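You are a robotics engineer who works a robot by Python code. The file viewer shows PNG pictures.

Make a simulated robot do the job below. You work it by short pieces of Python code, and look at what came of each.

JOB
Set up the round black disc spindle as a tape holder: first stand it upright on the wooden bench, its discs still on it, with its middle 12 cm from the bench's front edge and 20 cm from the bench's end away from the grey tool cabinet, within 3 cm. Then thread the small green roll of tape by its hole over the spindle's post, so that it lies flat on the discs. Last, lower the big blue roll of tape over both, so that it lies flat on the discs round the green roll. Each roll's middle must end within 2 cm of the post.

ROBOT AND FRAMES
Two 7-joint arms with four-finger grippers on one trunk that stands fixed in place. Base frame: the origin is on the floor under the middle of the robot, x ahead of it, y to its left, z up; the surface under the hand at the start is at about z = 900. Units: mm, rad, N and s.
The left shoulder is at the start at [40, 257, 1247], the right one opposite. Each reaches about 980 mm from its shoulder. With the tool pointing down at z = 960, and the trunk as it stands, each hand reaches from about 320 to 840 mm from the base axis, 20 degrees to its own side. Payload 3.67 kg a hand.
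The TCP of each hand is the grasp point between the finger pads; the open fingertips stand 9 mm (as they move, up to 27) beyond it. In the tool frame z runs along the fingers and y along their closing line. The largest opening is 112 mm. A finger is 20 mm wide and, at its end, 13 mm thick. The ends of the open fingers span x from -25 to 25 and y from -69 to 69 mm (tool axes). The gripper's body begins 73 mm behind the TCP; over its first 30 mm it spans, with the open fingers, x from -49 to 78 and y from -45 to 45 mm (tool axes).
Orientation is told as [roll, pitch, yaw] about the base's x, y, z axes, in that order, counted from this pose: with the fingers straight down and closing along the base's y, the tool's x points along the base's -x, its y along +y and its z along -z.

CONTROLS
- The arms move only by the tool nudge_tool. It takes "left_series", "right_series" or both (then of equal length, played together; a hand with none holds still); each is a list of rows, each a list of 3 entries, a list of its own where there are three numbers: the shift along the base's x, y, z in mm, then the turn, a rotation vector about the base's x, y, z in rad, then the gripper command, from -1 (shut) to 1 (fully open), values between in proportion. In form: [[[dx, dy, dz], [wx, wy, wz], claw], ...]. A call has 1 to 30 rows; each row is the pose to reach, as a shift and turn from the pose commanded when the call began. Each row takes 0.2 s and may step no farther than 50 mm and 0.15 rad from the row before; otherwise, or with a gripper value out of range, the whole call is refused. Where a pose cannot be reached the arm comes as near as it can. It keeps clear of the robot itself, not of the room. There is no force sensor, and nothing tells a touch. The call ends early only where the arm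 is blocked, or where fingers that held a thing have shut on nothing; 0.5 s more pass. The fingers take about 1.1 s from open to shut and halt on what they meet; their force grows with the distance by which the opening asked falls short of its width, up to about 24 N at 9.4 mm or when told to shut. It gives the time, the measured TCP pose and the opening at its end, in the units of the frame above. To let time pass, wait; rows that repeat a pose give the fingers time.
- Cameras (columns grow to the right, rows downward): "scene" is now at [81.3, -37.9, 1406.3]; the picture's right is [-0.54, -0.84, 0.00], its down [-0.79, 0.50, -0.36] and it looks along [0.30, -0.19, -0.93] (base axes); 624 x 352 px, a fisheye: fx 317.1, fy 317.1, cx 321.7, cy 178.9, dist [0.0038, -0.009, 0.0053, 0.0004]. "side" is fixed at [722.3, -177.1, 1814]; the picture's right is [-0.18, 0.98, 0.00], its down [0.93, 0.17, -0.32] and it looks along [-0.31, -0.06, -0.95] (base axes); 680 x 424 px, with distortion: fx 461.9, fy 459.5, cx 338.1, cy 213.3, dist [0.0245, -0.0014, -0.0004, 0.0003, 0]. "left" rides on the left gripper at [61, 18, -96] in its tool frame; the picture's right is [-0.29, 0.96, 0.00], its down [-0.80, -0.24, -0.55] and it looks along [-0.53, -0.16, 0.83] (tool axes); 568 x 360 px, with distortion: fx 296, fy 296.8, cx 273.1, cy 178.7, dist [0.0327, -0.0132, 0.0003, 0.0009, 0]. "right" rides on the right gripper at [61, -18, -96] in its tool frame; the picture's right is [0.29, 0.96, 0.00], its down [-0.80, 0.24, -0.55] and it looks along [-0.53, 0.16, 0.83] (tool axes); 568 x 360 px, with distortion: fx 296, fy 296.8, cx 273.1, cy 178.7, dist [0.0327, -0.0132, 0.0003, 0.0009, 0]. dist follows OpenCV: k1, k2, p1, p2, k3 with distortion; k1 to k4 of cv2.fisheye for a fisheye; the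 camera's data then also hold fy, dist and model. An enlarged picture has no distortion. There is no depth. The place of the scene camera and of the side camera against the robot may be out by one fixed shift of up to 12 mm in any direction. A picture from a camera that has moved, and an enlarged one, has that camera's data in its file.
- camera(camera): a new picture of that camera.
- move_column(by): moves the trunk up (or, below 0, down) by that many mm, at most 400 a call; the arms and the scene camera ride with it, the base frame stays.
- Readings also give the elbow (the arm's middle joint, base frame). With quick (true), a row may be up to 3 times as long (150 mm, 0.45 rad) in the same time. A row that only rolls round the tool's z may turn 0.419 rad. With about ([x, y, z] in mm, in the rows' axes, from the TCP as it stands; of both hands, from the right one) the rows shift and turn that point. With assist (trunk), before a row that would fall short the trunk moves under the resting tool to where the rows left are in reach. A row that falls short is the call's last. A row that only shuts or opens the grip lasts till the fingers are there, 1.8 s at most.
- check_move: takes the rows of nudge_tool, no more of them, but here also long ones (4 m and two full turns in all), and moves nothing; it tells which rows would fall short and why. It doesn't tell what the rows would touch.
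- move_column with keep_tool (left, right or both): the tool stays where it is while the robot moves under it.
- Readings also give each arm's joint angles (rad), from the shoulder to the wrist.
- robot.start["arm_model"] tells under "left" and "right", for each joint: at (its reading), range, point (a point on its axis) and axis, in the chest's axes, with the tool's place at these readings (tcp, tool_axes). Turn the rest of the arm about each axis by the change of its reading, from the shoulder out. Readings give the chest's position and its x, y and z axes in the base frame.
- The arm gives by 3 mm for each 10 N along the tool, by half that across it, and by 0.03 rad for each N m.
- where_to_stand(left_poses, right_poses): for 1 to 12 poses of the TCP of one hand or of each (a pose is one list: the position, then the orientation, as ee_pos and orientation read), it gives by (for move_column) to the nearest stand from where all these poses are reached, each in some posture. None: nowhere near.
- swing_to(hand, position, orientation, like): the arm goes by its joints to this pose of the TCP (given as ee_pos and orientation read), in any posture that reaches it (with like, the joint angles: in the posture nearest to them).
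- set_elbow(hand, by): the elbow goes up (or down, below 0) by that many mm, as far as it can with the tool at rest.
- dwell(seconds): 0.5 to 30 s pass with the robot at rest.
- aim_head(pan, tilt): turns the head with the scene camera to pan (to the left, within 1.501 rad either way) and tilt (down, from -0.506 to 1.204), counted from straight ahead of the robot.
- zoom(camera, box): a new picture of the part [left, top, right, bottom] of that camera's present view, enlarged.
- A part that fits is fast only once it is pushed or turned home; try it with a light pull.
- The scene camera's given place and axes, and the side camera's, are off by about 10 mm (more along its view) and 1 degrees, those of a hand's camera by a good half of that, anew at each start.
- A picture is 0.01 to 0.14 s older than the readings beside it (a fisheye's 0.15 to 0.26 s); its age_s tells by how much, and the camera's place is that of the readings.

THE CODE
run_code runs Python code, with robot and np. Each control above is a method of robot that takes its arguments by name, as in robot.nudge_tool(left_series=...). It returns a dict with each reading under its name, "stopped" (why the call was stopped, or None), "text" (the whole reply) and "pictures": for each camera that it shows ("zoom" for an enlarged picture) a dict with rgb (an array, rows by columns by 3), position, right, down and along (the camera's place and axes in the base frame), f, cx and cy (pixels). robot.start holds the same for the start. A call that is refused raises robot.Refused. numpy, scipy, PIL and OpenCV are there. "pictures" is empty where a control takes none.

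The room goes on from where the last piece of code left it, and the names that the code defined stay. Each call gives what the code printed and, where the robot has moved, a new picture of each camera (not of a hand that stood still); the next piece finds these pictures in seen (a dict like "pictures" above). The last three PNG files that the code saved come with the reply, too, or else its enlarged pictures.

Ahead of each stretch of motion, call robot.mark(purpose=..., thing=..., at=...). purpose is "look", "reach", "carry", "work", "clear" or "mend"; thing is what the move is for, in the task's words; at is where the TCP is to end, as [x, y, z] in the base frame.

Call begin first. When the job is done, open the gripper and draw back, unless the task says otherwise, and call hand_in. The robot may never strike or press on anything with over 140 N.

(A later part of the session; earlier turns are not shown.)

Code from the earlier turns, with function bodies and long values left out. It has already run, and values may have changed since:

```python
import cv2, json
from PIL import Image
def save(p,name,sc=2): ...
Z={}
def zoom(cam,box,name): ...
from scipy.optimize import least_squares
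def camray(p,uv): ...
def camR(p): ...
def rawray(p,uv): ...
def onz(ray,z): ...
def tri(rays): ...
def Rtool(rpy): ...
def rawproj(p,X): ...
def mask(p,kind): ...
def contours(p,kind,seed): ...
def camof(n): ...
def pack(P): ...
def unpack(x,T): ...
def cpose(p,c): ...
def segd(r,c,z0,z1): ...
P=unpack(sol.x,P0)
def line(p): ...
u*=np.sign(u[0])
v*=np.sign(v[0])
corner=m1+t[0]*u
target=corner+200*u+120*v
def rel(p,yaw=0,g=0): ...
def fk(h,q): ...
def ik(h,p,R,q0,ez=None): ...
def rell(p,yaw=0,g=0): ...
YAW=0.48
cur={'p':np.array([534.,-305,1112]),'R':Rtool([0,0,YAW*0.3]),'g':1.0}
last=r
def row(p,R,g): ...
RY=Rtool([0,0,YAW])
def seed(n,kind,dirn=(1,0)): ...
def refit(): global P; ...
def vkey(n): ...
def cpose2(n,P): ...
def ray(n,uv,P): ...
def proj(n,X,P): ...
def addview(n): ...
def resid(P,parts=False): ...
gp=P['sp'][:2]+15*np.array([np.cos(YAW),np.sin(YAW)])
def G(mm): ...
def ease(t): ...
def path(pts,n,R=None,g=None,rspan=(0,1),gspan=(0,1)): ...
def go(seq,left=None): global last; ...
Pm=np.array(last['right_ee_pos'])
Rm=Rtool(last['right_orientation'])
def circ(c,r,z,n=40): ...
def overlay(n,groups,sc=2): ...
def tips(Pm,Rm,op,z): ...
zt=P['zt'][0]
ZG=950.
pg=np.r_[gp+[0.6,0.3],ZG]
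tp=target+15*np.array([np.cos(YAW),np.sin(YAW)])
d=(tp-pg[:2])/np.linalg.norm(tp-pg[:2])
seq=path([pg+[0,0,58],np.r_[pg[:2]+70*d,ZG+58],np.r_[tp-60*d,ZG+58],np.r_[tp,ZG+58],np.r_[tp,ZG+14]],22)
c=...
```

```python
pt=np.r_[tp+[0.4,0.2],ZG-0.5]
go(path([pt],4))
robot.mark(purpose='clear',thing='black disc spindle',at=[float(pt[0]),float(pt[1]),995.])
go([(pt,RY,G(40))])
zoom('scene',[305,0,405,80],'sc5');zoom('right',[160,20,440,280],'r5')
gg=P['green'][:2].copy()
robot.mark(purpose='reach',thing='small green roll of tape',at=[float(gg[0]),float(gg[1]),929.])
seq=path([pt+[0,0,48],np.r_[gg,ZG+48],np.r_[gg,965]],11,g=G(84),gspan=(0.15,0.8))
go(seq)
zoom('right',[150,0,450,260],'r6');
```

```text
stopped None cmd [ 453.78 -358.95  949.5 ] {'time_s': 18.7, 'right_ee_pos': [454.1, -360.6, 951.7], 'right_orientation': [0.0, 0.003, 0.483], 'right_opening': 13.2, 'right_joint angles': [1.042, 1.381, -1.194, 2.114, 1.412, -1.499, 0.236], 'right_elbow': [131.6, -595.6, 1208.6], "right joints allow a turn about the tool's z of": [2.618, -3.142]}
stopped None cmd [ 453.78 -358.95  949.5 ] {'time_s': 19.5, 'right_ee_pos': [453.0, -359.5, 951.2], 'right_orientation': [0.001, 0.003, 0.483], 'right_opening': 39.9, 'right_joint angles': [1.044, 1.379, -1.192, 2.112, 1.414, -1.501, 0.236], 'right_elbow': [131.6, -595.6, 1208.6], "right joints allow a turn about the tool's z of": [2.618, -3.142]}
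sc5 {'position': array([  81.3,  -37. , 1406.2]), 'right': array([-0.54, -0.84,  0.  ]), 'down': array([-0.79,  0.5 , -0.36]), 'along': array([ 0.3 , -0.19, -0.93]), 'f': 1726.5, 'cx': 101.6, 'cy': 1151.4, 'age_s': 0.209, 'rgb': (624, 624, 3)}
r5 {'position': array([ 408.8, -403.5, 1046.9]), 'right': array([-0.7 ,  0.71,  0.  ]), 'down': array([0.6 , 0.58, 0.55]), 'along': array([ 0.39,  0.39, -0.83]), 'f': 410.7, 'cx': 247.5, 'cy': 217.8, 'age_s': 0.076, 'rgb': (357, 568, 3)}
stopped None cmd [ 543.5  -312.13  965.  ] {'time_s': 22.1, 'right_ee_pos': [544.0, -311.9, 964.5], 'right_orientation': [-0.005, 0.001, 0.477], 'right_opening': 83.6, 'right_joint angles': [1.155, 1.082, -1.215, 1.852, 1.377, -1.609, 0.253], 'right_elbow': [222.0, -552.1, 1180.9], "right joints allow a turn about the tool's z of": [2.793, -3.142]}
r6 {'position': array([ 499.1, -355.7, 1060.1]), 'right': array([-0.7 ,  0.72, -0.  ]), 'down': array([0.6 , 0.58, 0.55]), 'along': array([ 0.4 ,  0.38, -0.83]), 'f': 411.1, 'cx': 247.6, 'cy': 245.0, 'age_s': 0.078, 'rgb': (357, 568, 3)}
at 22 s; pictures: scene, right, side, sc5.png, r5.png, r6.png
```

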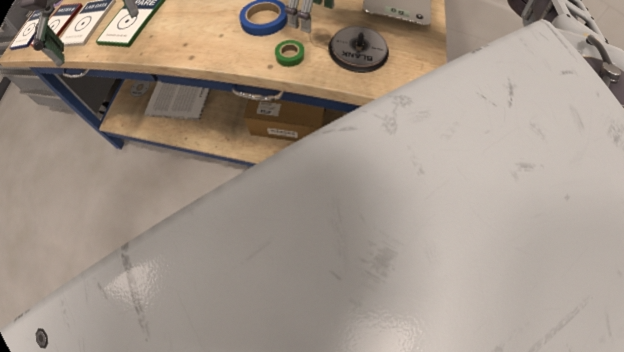

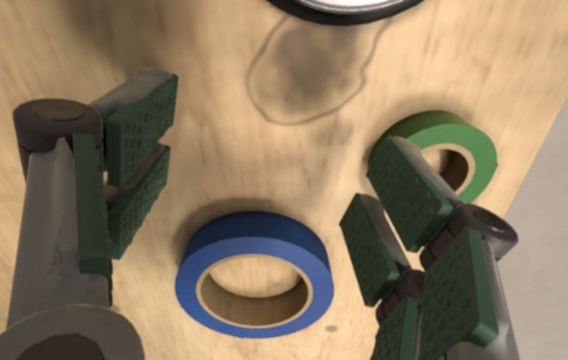

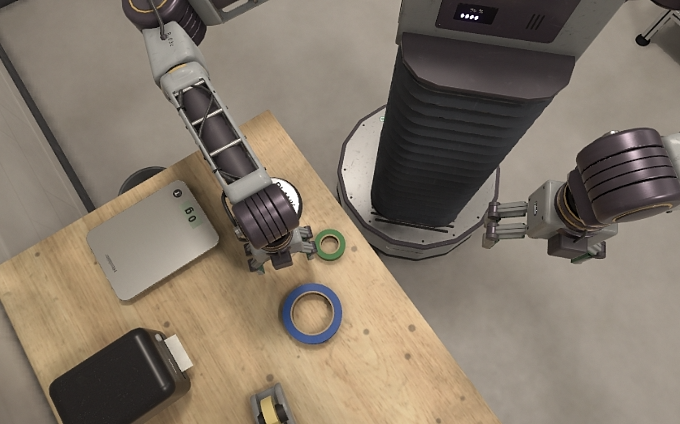

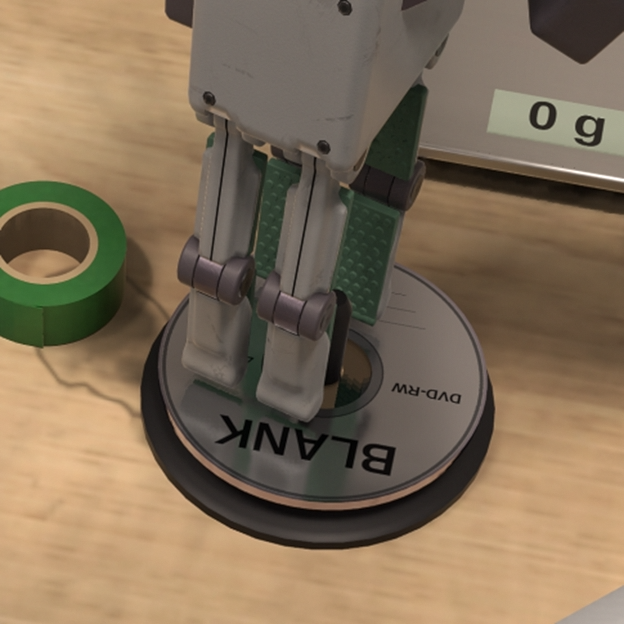

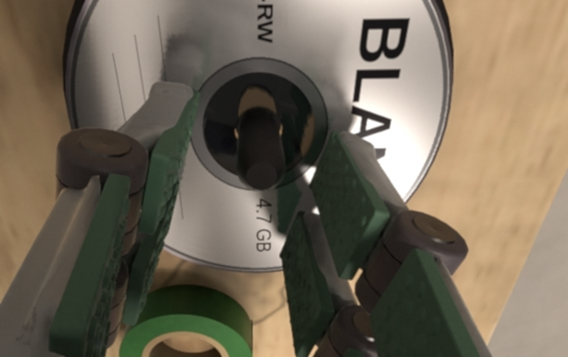

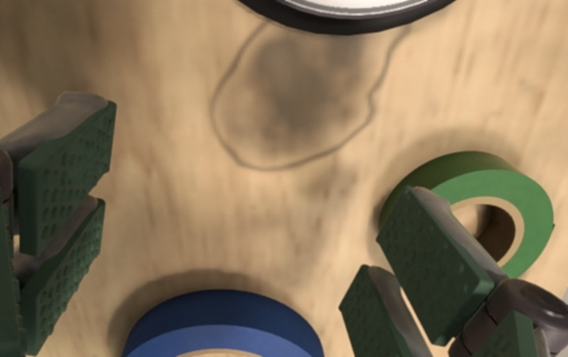

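```python
Z['r7_0']=seen['right'];Z['s7_0']=seen['side']
zoom('scene',[262,28,318,78],'sc7');zoom('side',[290,215,370,275],'s7');zoom('scene',[320,15,400,80],'sc7s');zoom('right',[165,195,345,345],'r7b')
for n in('sc7','r7b'): addview(n)
zt=P['zt'][0]
def fitring(n,kind,sd,z0=None,use=('sil','core')):
    z0=zt if z0 is None else z0
    q=P[kind];cs=contours(Z[n],kind,sd)
    def f(x):
        r=[]
        if 'sil' in use: r.append(segd(ray(n,cs[0],P),x,z0,z0+q[2])-q[3])
        if 'core' in use: r.append(np.linalg.norm(onz(ray(n,cs[1],P),z0+q[2])[:,:2]-x,axis=1)-q[4])
        return np.concatenate(r)
    r=least_squares(f,onz(ray(n,cs[0],P),z0+q[2])[:,:2].mean(0),loss='soft_l1',f_scale=0.5);print(n,kind,r.x,'rms',np.sqrt((r.fun**2).mean()).round(2));return r.x
def autoseed(n,kind,near):
    m=cv2.erode(mask(Z[n],kind).astype(np.uint8),np.ones((9,9),np.uint8));yy,xx=np.nonzero(m);i=np.argmin((xx-near[0])**2+(yy-near[1])**2);return (xx[i],yy[i])
g1=fitring('sc7','green',autoseed('sc7','green',(312,312)));g2=fitring('s7','green',autoseed('s7','green',(345,211)),use=('core',))
b1=fitring('r7b','blue',seed('r7b','blue'))
overlay('r7_0',[circ(g1,P['green'][3],zt+P['green'][2]),circ(g1,P['green'][4],zt+P['green'][2]),circ(P['blue'][:2],P['blue'][3],zt+P['blue'][2])])
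overlay('sc7s',[circ(target,60,zt+P['sp'][2]),circ(target,4,zt+P['sp'][5],10)],1)
overlay('sc7',[circ(g1,P['green'][3],zt+P['green'][2])],1)
```

```text
sc7 {'position': array([  81.9,  -36.7, 1406.1]), 'right': array([-0.54, -0.84,  0.  ]), 'down': array([-0.79,  0.5 , -0.36]), 'along': array([ 0.3 , -0.19, -0.93]), 'f': 2327.8, 'cx': 566.1, 'cy': 1302.4, 'age_s': 0.211, 'rgb': (624, 624, 3)}
s7 {'position': array([ 722.3, -177.1, 1814. ]), 'right': array([-0.18,  0.98,  0.  ]), 'down': array([ 0.93,  0.17, -0.32]), 'along': array([-0.31, -0.06, -0.95]), 'f': 3244.5, 'cx': 396.9, 'cy': -12.0, 'age_s': 0.107, 'rgb': (423, 680, 3)}
sc7s {'position': array([  81.9,  -36.7, 1406.1]), 'right': array([-0.54, -0.84,  0.  ]), 'down': array([-0.79,  0.5 , -0.36]), 'along': array([ 0.3 , -0.19, -0.93]), 'f': 2199.5, 'cx': 12.6, 'cy': 1305.8, 'age_s': 0.211, 'rgb': (624, 624, 3)}
r7b {'position': array([ 499.1, -355.7, 1060.1]), 'right': array([-0.7 ,  0.72, -0.  ]), 'down': array([0.6 , 0.58, 0.55]), 'along': array([ 0.4 ,  0.38, -0.83]), 'f': 714.5, 'cx': 327.4, 'cy': -39.3, 'age_s': 0.078, 'rgb': (357, 568, 3)}
sc7 green [ 500.61 -231.38] rms 0.56
s7 green [ 500.43 -231.09] rms 0.08
r7b blue [ 640.85 -238.18] rms 0.28
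at 22 s; pictures: r7_0.png, sc7s.png, sc7.png
```

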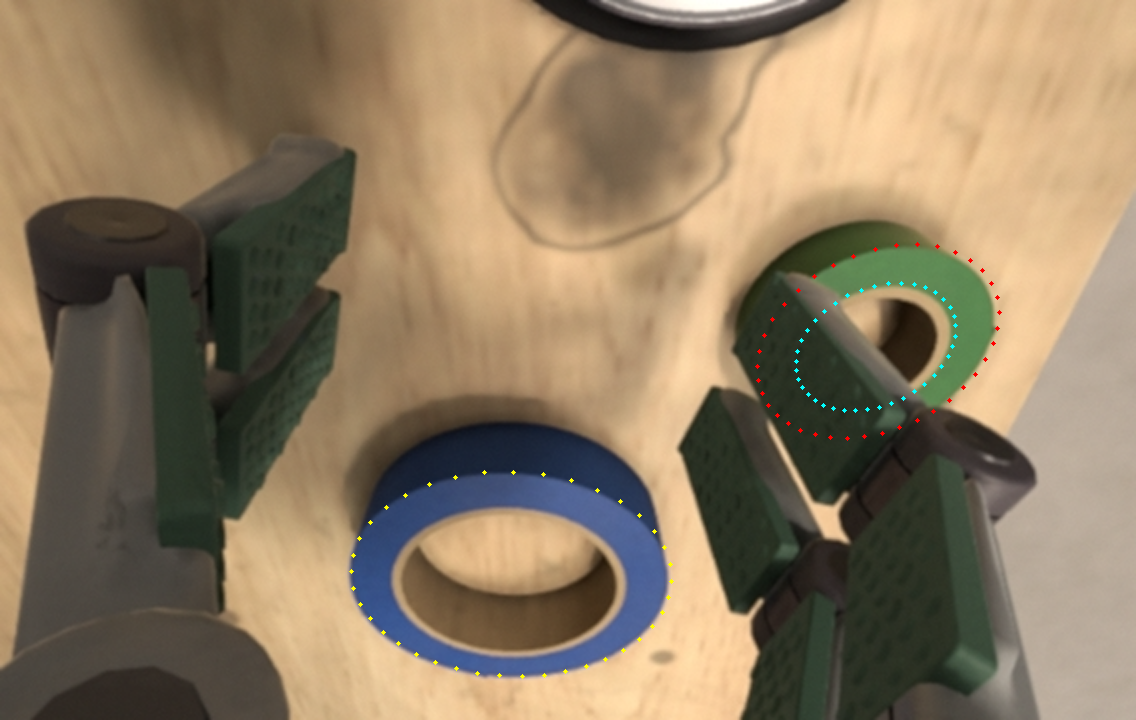

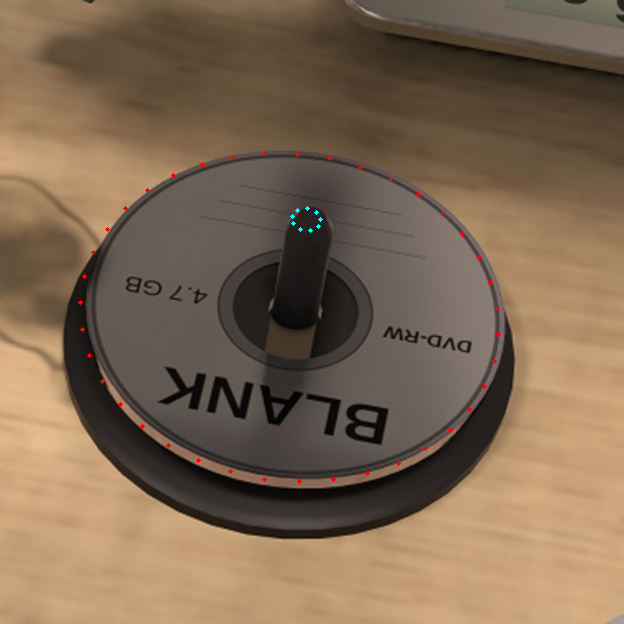

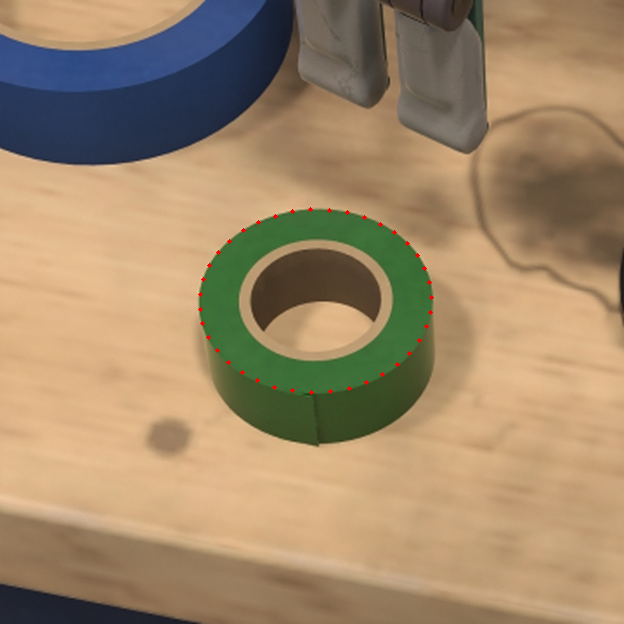

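```python
gg=(g1+g2)/2+[0.4,0]
robot.mark(purpose='reach',thing='small green roll of tape',at=[float(gg[0]),float(gg[1]),929.])
go(path([np.r_[gg,965],np.r_[gg,949]],7))
zoom('right',[150,0,450,260],'r8');zoom('scene',[255,15,325,78],'sc8')
g3=fitring('r8','green',tuple(proj('r8',np.r_[gg-25.5*np.array([np.cos(YAW),np.sin(YAW)]),zt+19],P)[0].astype(int)),use=('core',))
```

```text
stopped None cmd [ 500.92 -231.24  949.  ] {'time_s': 24.0, 'right_ee_pos': [500.0, -230.5, 947.9], 'right_orientation': [-0.005, 0.001, 0.475], 'right_opening': 83.6, 'right_joint angles': [1.129, 1.007, -1.255, 2.004, 1.328, -1.611, 0.476], 'right_elbow': [237.8, -535.8, 1166.6], "right joints allow a turn about the tool's z of": [2.618, -3.491]}
r8 {'position': array([ 453.9, -273.7, 1044. ]), 'right': array([-0.7 ,  0.72, -0.  ]), 'down': array([0.6 , 0.58, 0.55]), 'along': array([ 0.4 ,  0.38, -0.83]), 'f': 411.1, 'cx': 247.6, 'cy': 245.0, 'age_s': 0.095, 'rgb': (357, 568, 3)}
sc8 {'position': array([  82. ,  -36.4, 1407.2]), 'right': array([-0.54, -0.84,  0.  ]), 'down': array([-0.79,  0.5 , -0.36]), 'along': array([ 0.3 , -0.19, -0.93]), 'f': 2327.8, 'cx': 571.8, 'cy': 1367.4, 'age_s': 0.229, 'rgb': (624, 624, 3)}
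r8 green [ 501.34 -229.57] rms 0.1
at 24 s; pictures: scene, right, side, r8.png, sc8.png
```

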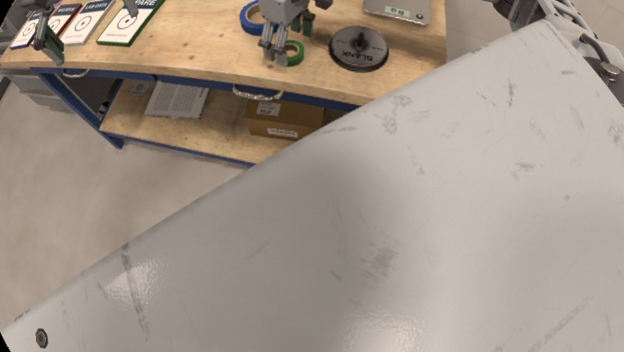

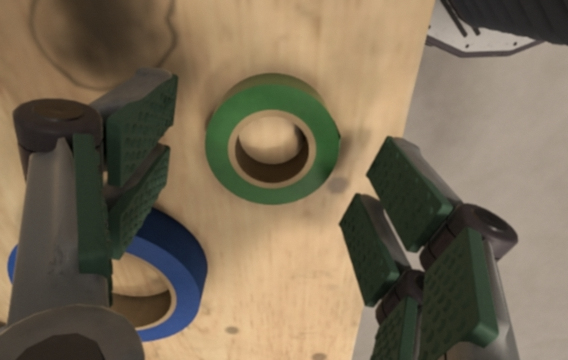

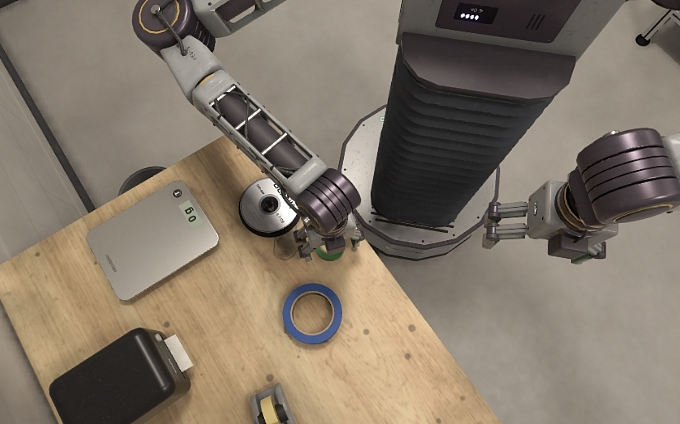

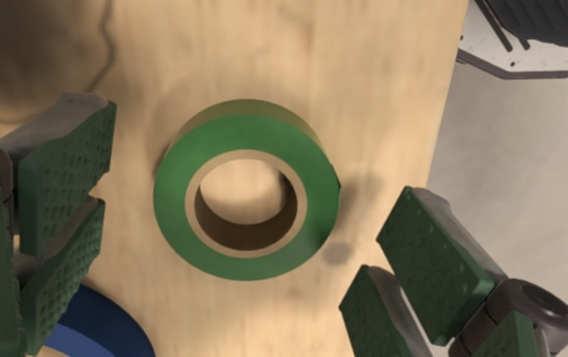

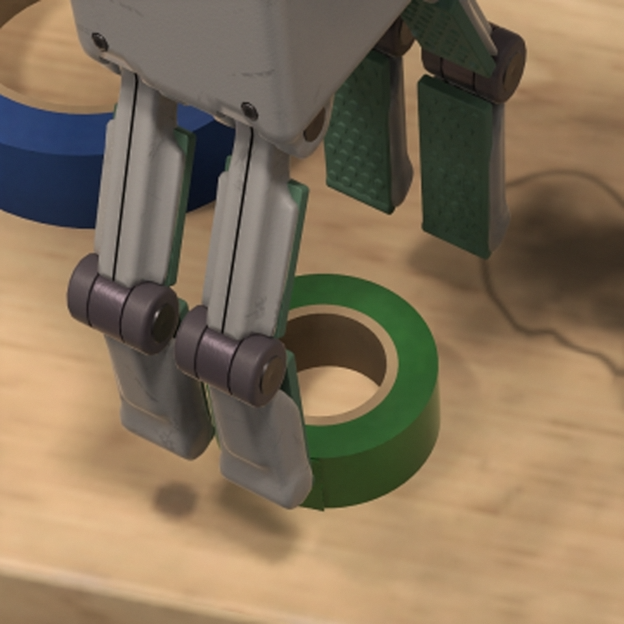

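```python
pgr=np.array([501.2,-230.5,929.5])
seq=path([pgr],4,g=G(74));seq.append((pgr,RY,-1.))
go(seq)
zoom('right',[150,0,450,260],'r9');zoom('scene',[320,15,400,80],'sc9s');zoom('side',[230,170,310,245],'s9s')
g4=fitring('r9','green',tuple(proj('r9',np.r_[pgr[:2]-25.5*np.array([np.cos(YAW),np.sin(YAW)]),zt+19],P)[0].astype(int)),use=('core',))
```

```text
stopped None cmd [ 501.2 -230.5  929.5] {'time_s': 26.0, 'right_ee_pos': [501.0, -231.0, 930.7], 'right_orientation': [0.0, 0.003, 0.476], 'right_opening': 59.2, 'right_joint angles': [1.101, 0.998, -1.267, 1.983, 1.306, -1.583, 0.466], 'right_elbow': [237.5, -538.9, 1161.6], "right joints allow a turn about the tool's z of": [2.793, -3.491]}
r9 {'position': array([ 456.6, -274.5, 1025.9]), 'right': array([-0.7 ,  0.72,  0.  ]), 'down': array([0.6 , 0.58, 0.55]), 'along': array([ 0.39,  0.39, -0.83]), 'f': 411.1, 'cx': 247.6, 'cy': 245.0, 'age_s': 0.08, 'rgb': (357, 568, 3)}
sc9s {'position': array([  81.9,  -36.3, 1407.1]), 'right': array([-0.54, -0.84,  0.  ]), 'down': array([-0.79,  0.5 , -0.36]), 'along': array([ 0.3 , -0.19, -0.93]), 'f': 2199.5, 'cx': 12.6, 'cy': 1305.8, 'age_s': 0.213, 'rgb': (624, 624, 3)}
s9s {'position': array([ 722.3, -177.1, 1814. ]), 'right': array([-0.18,  0.98,  0.  ]), 'down': array([ 0.93,  0.17, -0.32]), 'along': array([-0.31, -0.06, -0.95]), 'f': 2594.9, 'cx': 722.1, 'cy': 244.2, 'age_s': 0.076, 'rgb': (423, 680, 3)}
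r9 green [ 503.38 -230.62] rms 0.23
at 26 s; pictures: scene, right, side, r9.png, sc9s.png, s9s.png
```

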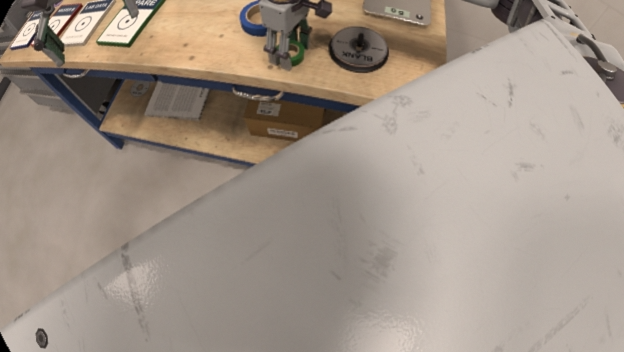

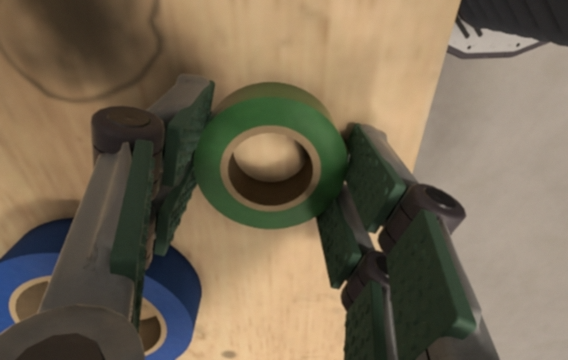

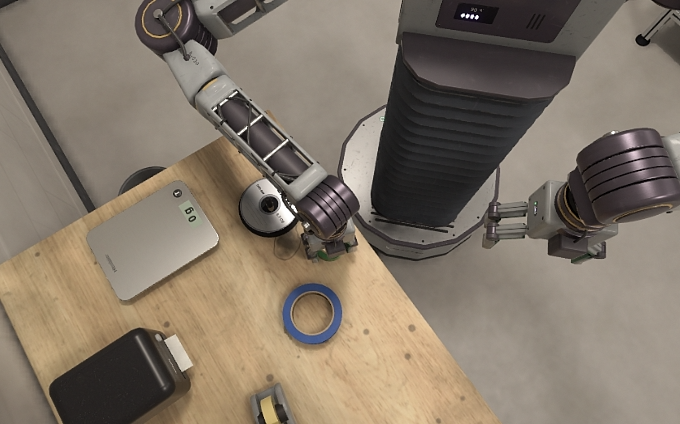

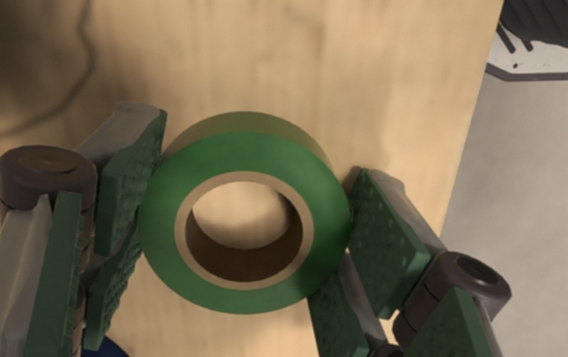

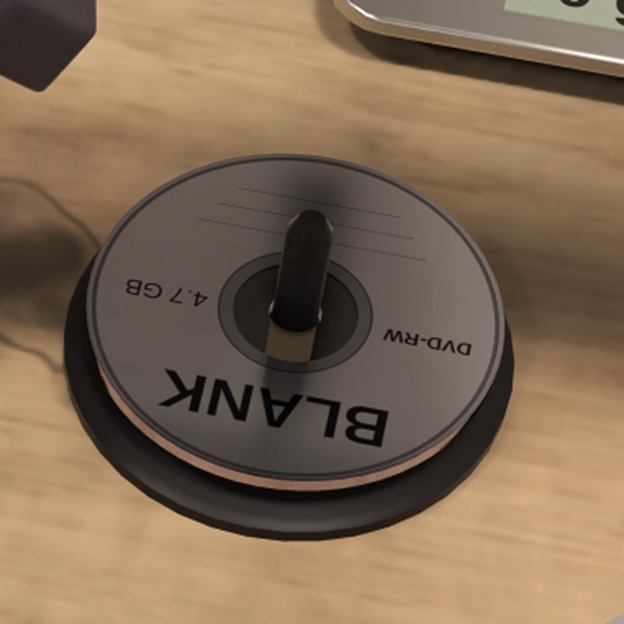

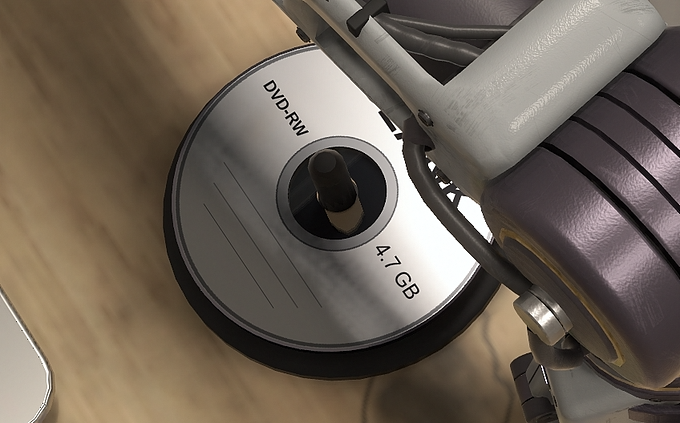

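```python
a=onz(ray('s9s',[(337,193)],P),zt+P['sp'][2])[0,:2];b=onz(ray('sc9s',[(295.5,311.5)],P),zt+P['sp'][2])[0,:2]
post=(a+b)/2;print(a,b,'from end',(post-corner)@u,'from front',(post-corner)@v)
pp=post+[0.3,0.4]
robot.mark(purpose='carry',thing='small green roll of tape',at=[float(pp[0]),float(pp[1]),946.])
mid=(pgr[:2]+pp)/2
go(path([np.r_[pgr[:2],1003],np.r_[mid,1003],np.r_[pp,1003],np.r_[pp,990]],13))
zoom('right',[150,0,450,260],'r10');zoom('scene',[315,0,405,80],'sc10');
```

```text
[ 439.81 -367.84] [ 440.08 -368.19] from end 197.98464898339972 from front 120.36209586884972
stopped None cmd [ 440.24 -367.61  990.  ] {'time_s': 28.9, 'right_ee_pos': [439.8, -367.1, 990.7], 'right_orientation': [0.0, 0.001, 0.476], 'right_opening': 59.2, 'right_joint angles': [1.07, 1.442, -1.134, 2.162, 1.484, -1.555, 0.23], 'right_elbow': [111.4, -598.7, 1225.9], "right joints allow a turn about the tool's z of": [2.618, -3.142]}
r10 {'position': array([ 394.6, -410.1, 1086.1]), 'right': array([-0.7 ,  0.72,  0.  ]), 'down': array([0.6 , 0.58, 0.55]), 'along': array([ 0.4 ,  0.39, -0.83]), 'f': 411.1, 'cx': 247.6, 'cy': 245.0, 'age_s': 0.082, 'rgb': (357, 568, 3)}
sc10 {'position': array([  81.3,  -37.1, 1407.1]), 'right': array([-0.54, -0.84,  0.  ]), 'down': array([-0.79,  0.5 , -0.36]), 'along': array([ 0.3 , -0.19, -0.93]), 'f': 1902.8, 'cx': 46.6, 'cy': 1236.8, 'age_s': 0.215, 'rgb': (624, 624, 3)}
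at 29 s; pictures: scene, right, side, r10.png, sc10.png
```

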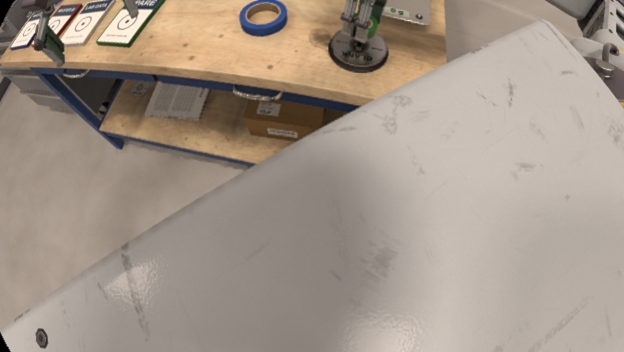

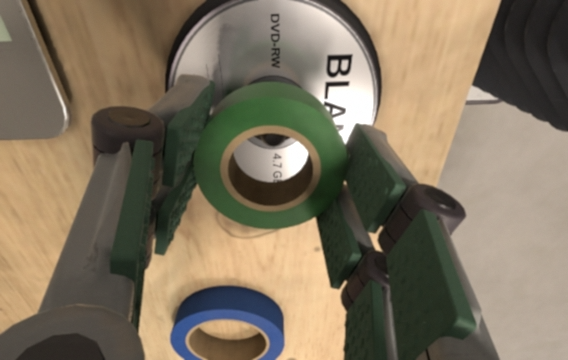

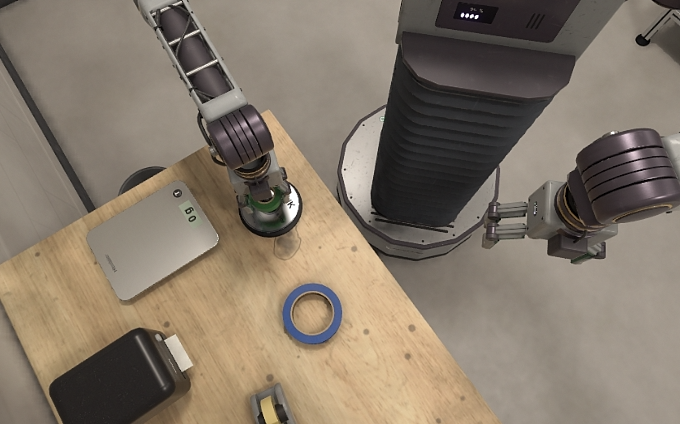

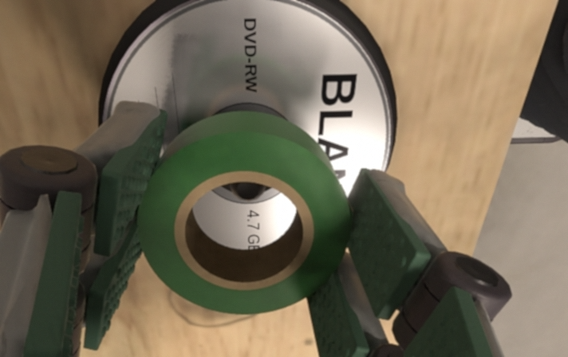

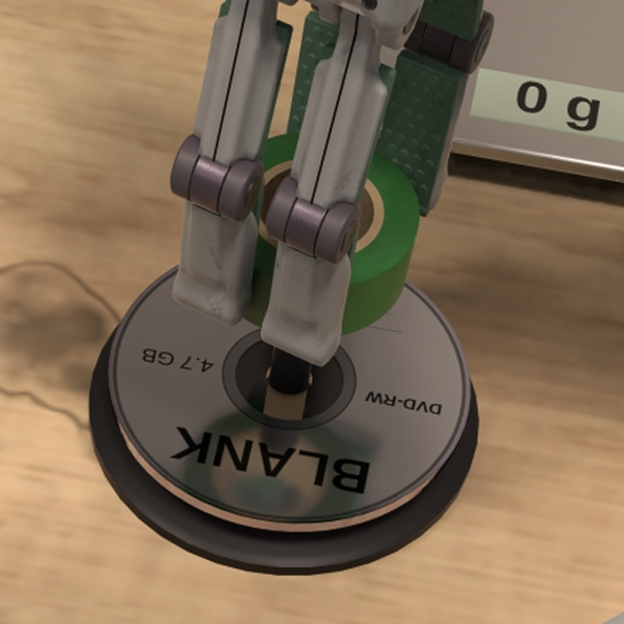

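```python
gc=fitring('r10','green',(245,150),z0=zt+60.5,use=('core',));tipc=onz(ray('r10',[(245,186)],P),zt+P['sp'][5])[0,:2]
print(tipc,gc-tipc)
assert np.linalg.norm(gc-tipc)<4
pp2=pp-(gc-tipc)*0.7
go(path([np.r_[pp2,946.0]],7))
zoom('right',[150,0,450,260],'r11');zoom('scene',[315,0,405,80],'sc11');zoom('side',[275,275,350,350],'s11')
fitring('r11','green',(245,150),z0=zt+16.9,use=('core',));b2=fitring('s11','blue',seed('s11','blue'))
```

```text
r10 green [ 441.74 -366.12] rms 0.23
[ 439.94 -367.47] [1.8  1.36]
stopped None cmd [ 438.98 -368.56  946.  ] {'time_s': 30.6, 'right_ee_pos': [438.8, -368.0, 948.2], 'right_orientation': [0.0, 0.001, 0.476], 'right_opening': 59.2, 'right_joint angles': [1.002, 1.436, -1.175, 2.149, 1.415, -1.47, 0.229], 'right_elbow': [111.4, -600.8, 1213.6], "right joints allow a turn about the tool's z of": [2.793, -3.142]}
r11 {'position': array([ 393.2, -412.8, 1043.7]), 'right': array([-0.7 ,  0.72,  0.  ]), 'down': array([0.6 , 0.58, 0.55]), 'along': array([ 0.39,  0.39, -0.83]), 'f': 411.1, 'cx': 247.6, 'cy': 245.0, 'age_s': 0.083, 'rgb': (357, 568, 3)}
sc11 {'position': array([  81.2,  -37.1, 1407.1]), 'right': array([-0.54, -0.84,  0.  ]), 'down': array([-0.79,  0.5 , -0.36]), 'along': array([ 0.3 , -0.19, -0.93]), 'f': 1902.8, 'cx': 46.6, 'cy': 1236.8, 'age_s': 0.216, 'rgb': (624, 624, 3)}
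s11 {'position': array([ 722.3, -177.1, 1814. ]), 'right': array([-0.18,  0.98,  0.  ]), 'down': array([ 0.93,  0.17, -0.32]), 'along': array([-0.31, -0.06, -0.95]), 'f': 2600.5, 'cx': 483.8, 'cy': -349.1, 'age_s': 0.079, 'rgb': (423, 680, 3)}
r11 green [ 440.5  -368.53] rms 0.41
s11 blue [ 639.72 -238.19] rms 0.18
at 31 s; pictures: scene, right, side, r11.png, sc11.png, s11.png
```

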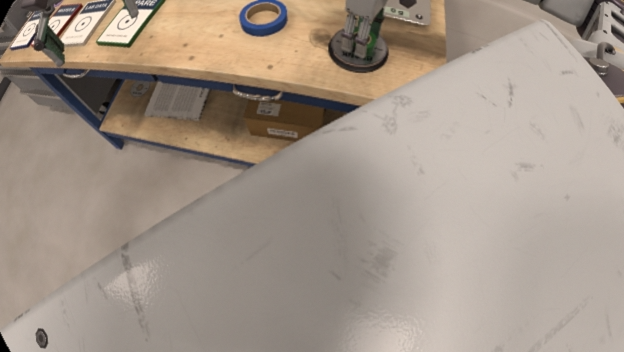

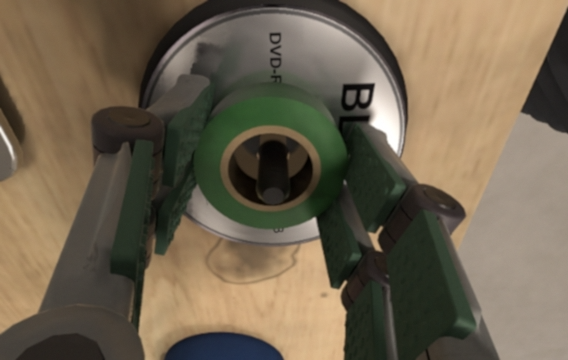

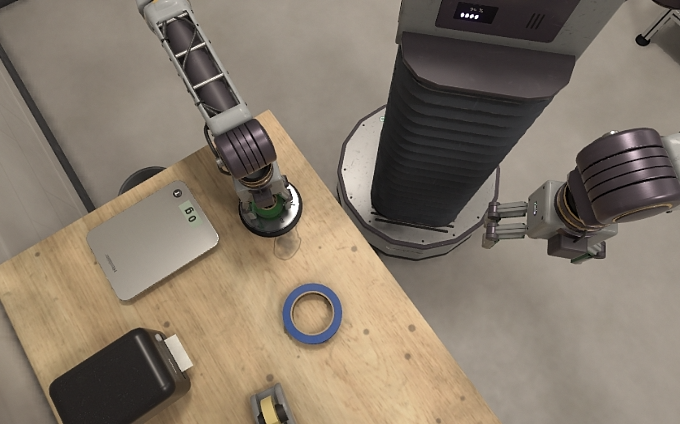

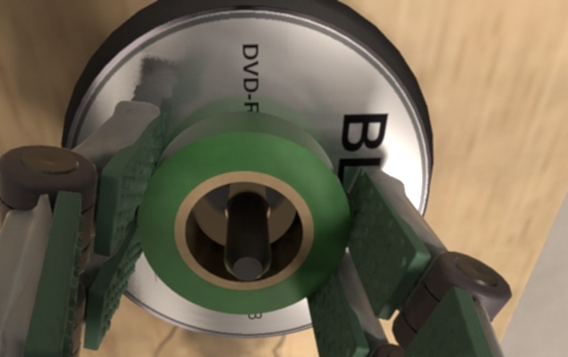

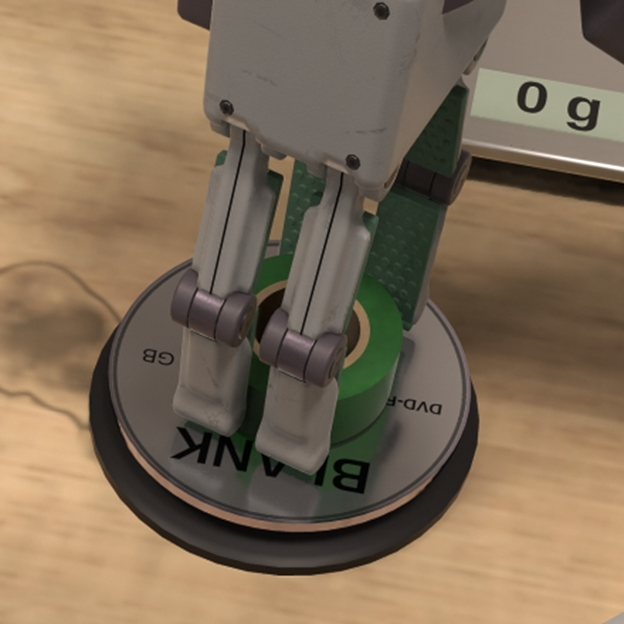

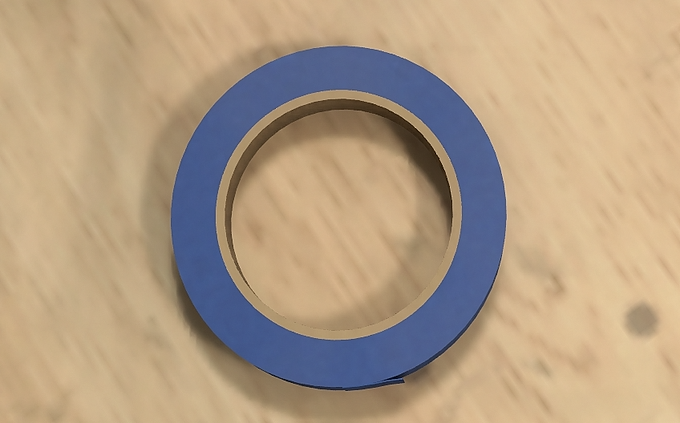

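```python
robot.mark(purpose='clear',thing='small green roll of tape',at=[float(pp2[0]),float(pp2[1]),1000.])
go([(cur['p'].copy(),RY,G(76))])
ty=RY[:2,1];OFF=42.2
bp=b2+[0.4,0]-OFF*ty
robot.mark(purpose='reach',thing='big blue roll of tape',at=[float(bp[0]),float(bp[1]),944.])
d=(bp-pp2)/np.linalg.norm(bp-pp2)
seq=path([np.r_[pp2,975],np.r_[pp2,1000],np.r_[pp2+80*d,1000],np.r_[bp,1000],np.r_[bp,963]],14,g=G(44),gspan=(0.4,0.85))
go(seq)
zoom('right',[150,20,500,290],'r12');zoom('scene',[230,0,310,45],'sc12');zoom('scene',[320,15,400,80],'sc12s')
Pm=np.array(last['right_ee_pos']);Rm=Rtool(last['right_orientation'])
for n in('r12','sc12'): overlay(n,[circ(b2,P['blue'][3],zt+P['blue'][2]),circ(b2,P['blue'][5],zt+P['blue'][2]),tips(Pm,Rm,44,26.7)])
```

```text
stopped None cmd [ 438.98 -368.56  946.  ] {'time_s': 31.2, 'right_ee_pos': [437.7, -369.7, 946.9], 'right_orientation': [0.002, 0.001, 0.476], 'right_opening': 76.4, 'right_joint angles': [1.002, 1.435, -1.176, 2.147, 1.417, -1.468, 0.227], 'right_elbow': [111.4, -600.8, 1213.6], "right joints allow a turn about the tool's z of": [2.793, -3.142]}
stopped None cmd [ 659.6  -275.62  963.  ] {'time_s': 34.5, 'right_ee_pos': [660.2, -275.6, 963.3], 'right_orientation': [0.002, -0.002, 0.48], 'right_opening': 43.8, 'right_joint angles': [1.248, 0.75, -1.232, 1.4, 1.319, -1.635, 0.122], 'right_elbow': [310.8, -476.4, 1168.1], "right joints allow a turn about the tool's z of": [2.967, -3.142]}
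r12 {'position': array([ 613.7, -317.2, 1058.3]), 'right': array([-0.7 ,  0.72,  0.  ]), 'down': array([0.6 , 0.58, 0.55]), 'along': array([ 0.4 ,  0.39, -0.83]), 'f': 395.9, 'cx': 216.6, 'cy': 209.7, 'age_s': 0.102, 'rgb': (357, 568, 3)}
sc12 {'position': array([  82.7,  -36.3, 1405.9]), 'right': array([-0.54, -0.84,  0.  ]), 'down': array([-0.79,  0.5 , -0.36]), 'along': array([ 0.3 , -0.19, -0.93]), 'f': 2109.8, 'cx': 706.8, 'cy': 1475.5, 'age_s': 0.202, 'rgb': (624, 624, 3)}
sc12s {'position': array([  82.7,  -36.3, 1405.9]), 'right': array([-0.54, -0.84,  0.  ]), 'down': array([-0.79,  0.5 , -0.36]), 'along': array([ 0.3 , -0.19, -0.93]), 'f': 2199.5, 'cx': 12.6, 'cy': 1305.8, 'age_s': 0.202, 'rgb': (624, 624, 3)}
at 34 s; pictures: scene, right, side, sc12s.png, r12.png, sc12.png
```

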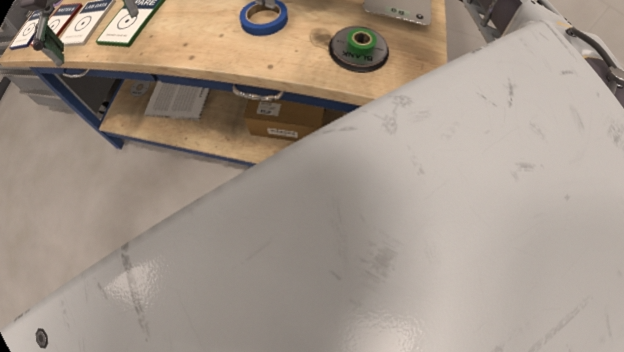

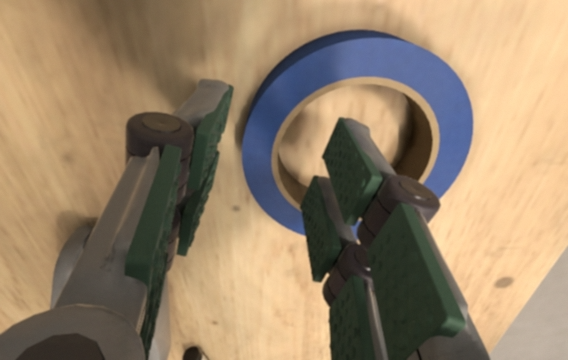

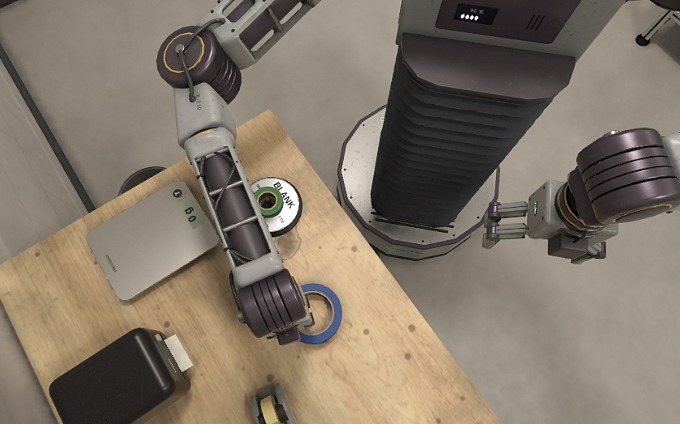

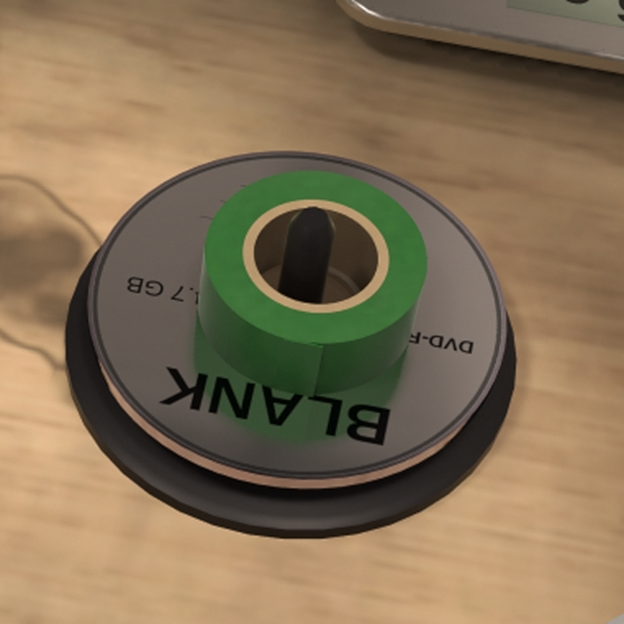

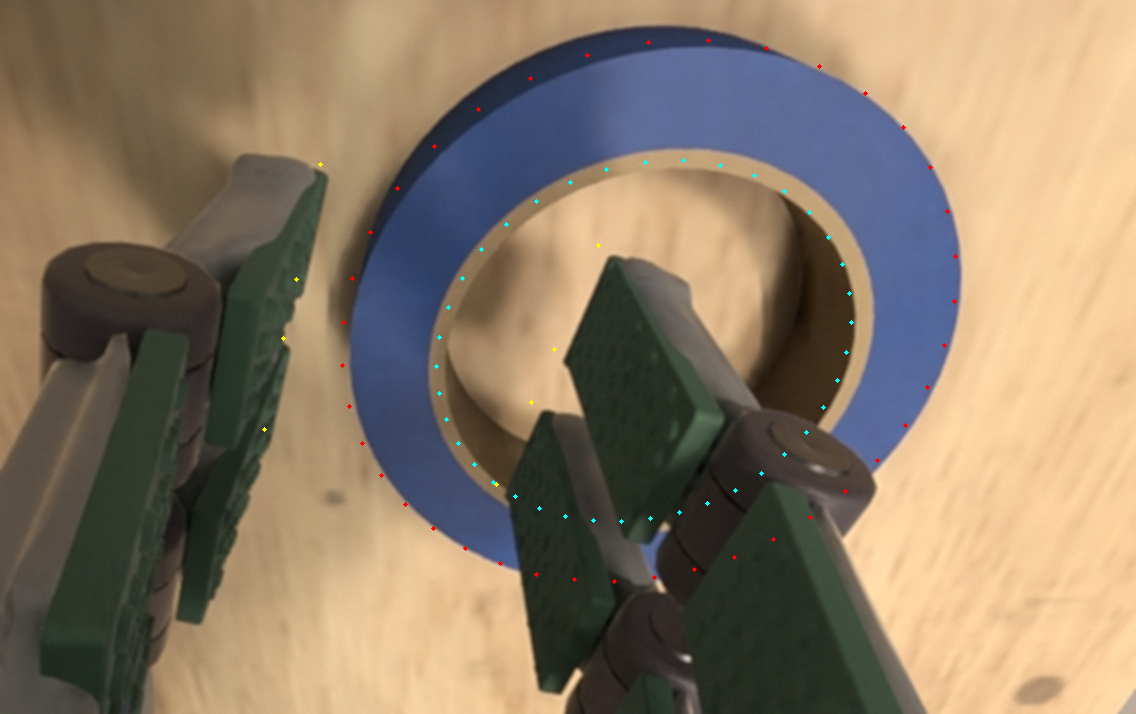

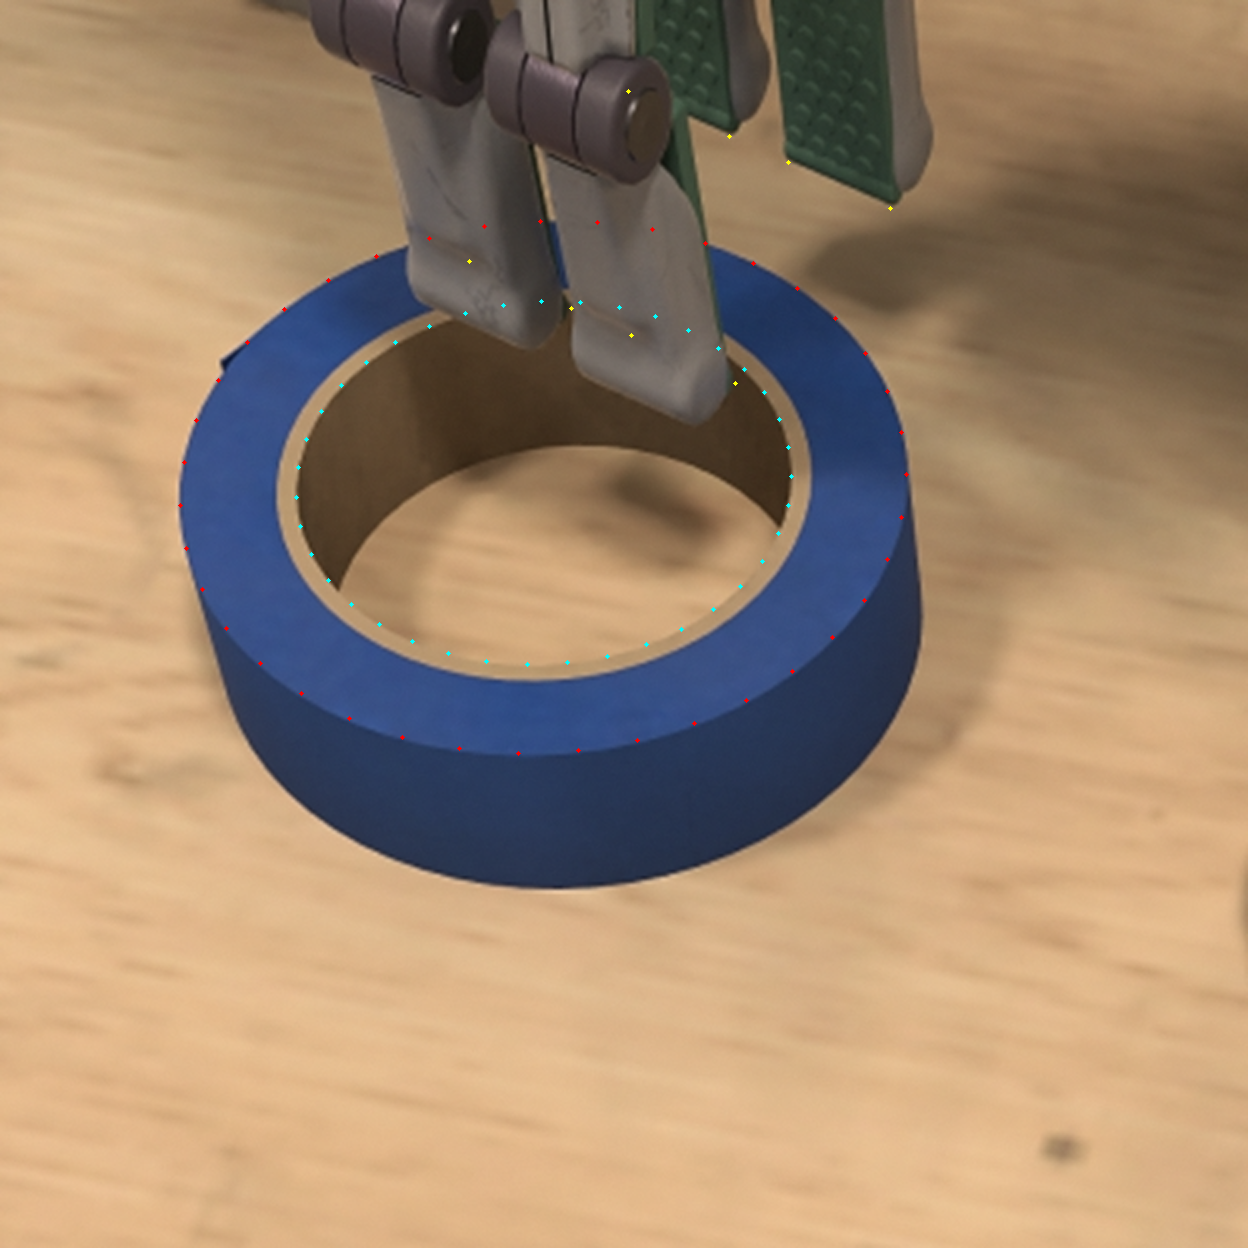

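```python
def toolcam(n):
    p=dict(Z[n]);p['position']=np.array([61,-18,-96.]);p['right']=np.array([0.289,0.957,0]);p['down']=np.array([-0.7977,0.24,-0.5533]);p['along']=np.array([-0.5297,0.16,0.833]);return p
def tray(n,uv):
    o,R=cpose(toolcam(n),P['right']);return o,camray(Z[n],uv)@R.T
tp_px=np.array([(613,257),(565,360),(543,412),(507,495),(326,174)])/2
o,d=tray('r12',tp_px)
X=np.array([(24.5,22),(5.5,22),(-5.5,22),(-24.5,22),(24.5,-22)])
r=least_squares(lambda x:(onz((o,d),x[2])[:,:2]-X-x[:2]).ravel(),[0,0,25]);print('tips',r.x,r.fun)
def corepts(n,kind,cen,angs):
    im=cv2.GaussianBlur(np.asarray(Z[n]['rgb']).astype(np.float32),(0,0),0.7);f=im[...,2]-im[...,0] if kind=='blue' else im[...,1]-im[...,0]
    from scipy.ndimage import map_coordinates
    out=[]
    for a in np.radians(angs):
        t=np.arange(cen[2],cen[3],0.2);x=cen[0]+t*np.cos(a);y=cen[1]-t*np.sin(a);val=map_coordinates(f,[y,x],order=1)
        i=np.nonzero((val[:-1]<0)&(val[1:]>=0))[0]
        if len(i): out.append((x[i[0]],y[i[0]]))
    return np.array(out)
cp=corepts('r12','blue',(325,170,80,135),np.arange(-15,220,10))
ry=tray('r12',cp)
r=least_squares(lambda x:np.linalg.norm(onz(ry,x[2])[:,:2]-x[:2],axis=1)-P['blue'][4],[0,42,38]);print('ring in tool',r.x,np.abs(r.fun).max())
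gs=fitring('sc12s','green',(222,255),z0=zt+P['sp'][2],use=('core',))
```

```text
tips [ 0.67 -0.81 22.81] [-0.21  0.27 -0.05 -0.08  0.32  0.08  0.29  0.22 -0.35 -0.5 ]
ring in tool [ 0.81 41.82 38.63] 0.13464049686142232
sc12s green [ 439.5  -370.78] rms 0.1
at 34 s; pictures: none, as the robot has not moved
```

```python
pb=np.r_[bp,943.5]
seq=path([pb],4,g=G(39));seq.append((pb,RY,-1.))
go(seq)
zoom('right',[150,20,500,290],'r13');zoom('scene',[230,0,310,45],'sc13')
def ringtool(n,cen=(335,200,90,160)):
    cp=corepts(n,'blue',cen,np.arange(-15,150,8));ry=tray(n,cp)
    r=least_squares(lambda x:np.linalg.norm(onz(ry,x[2])[:,:2]-x[:2],axis=1)-P['blue'][4],[0,42,20],loss='soft_l1',f_scale=0.3);print('ring in tool',r.x,len(cp),np.abs(r.fun).max());return r.x
rt=ringtool('r13')
```

```text
stopped None cmd [ 659.6  -275.62  943.5 ] {'time_s': 36.3, 'right_ee_pos': [660.3, -274.1, 944.7], 'right_orientation': [0.004, 0.001, 0.478], 'right_opening': 26.1, 'right_joint angles': [1.223, 0.744, -1.237, 1.388, 1.306, -1.609, 0.117], 'right_elbow': [304.6, -472.2, 1159.0], "right joints allow a turn about the tool's z of": [2.967, -3.142]}
r13 {'position': array([ 614.8, -318.9, 1038.8]), 'right': array([-0.7 ,  0.72,  0.01]), 'down': array([0.6 , 0.58, 0.55]), 'along': array([ 0.39,  0.39, -0.83]), 'f': 395.9, 'cx': 216.6, 'cy': 209.7, 'age_s': 0.103, 'rgb': (357, 568, 3)}
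sc13 {'position': array([  82.9,  -36.3, 1405.9]), 'right': array([-0.54, -0.84,  0.  ]), 'down': array([-0.79,  0.5 , -0.36]), 'along': array([ 0.3 , -0.19, -0.93]), 'f': 2109.8, 'cx': 706.8, 'cy': 1475.5, 'age_s': 0.203, 'rgb': (624, 624, 3)}
ring in tool [-0.59 41.7  19.85] 21 0.051903815216086
at 36 s; pictures: scene, right, side, r13.png, sc13.png
```

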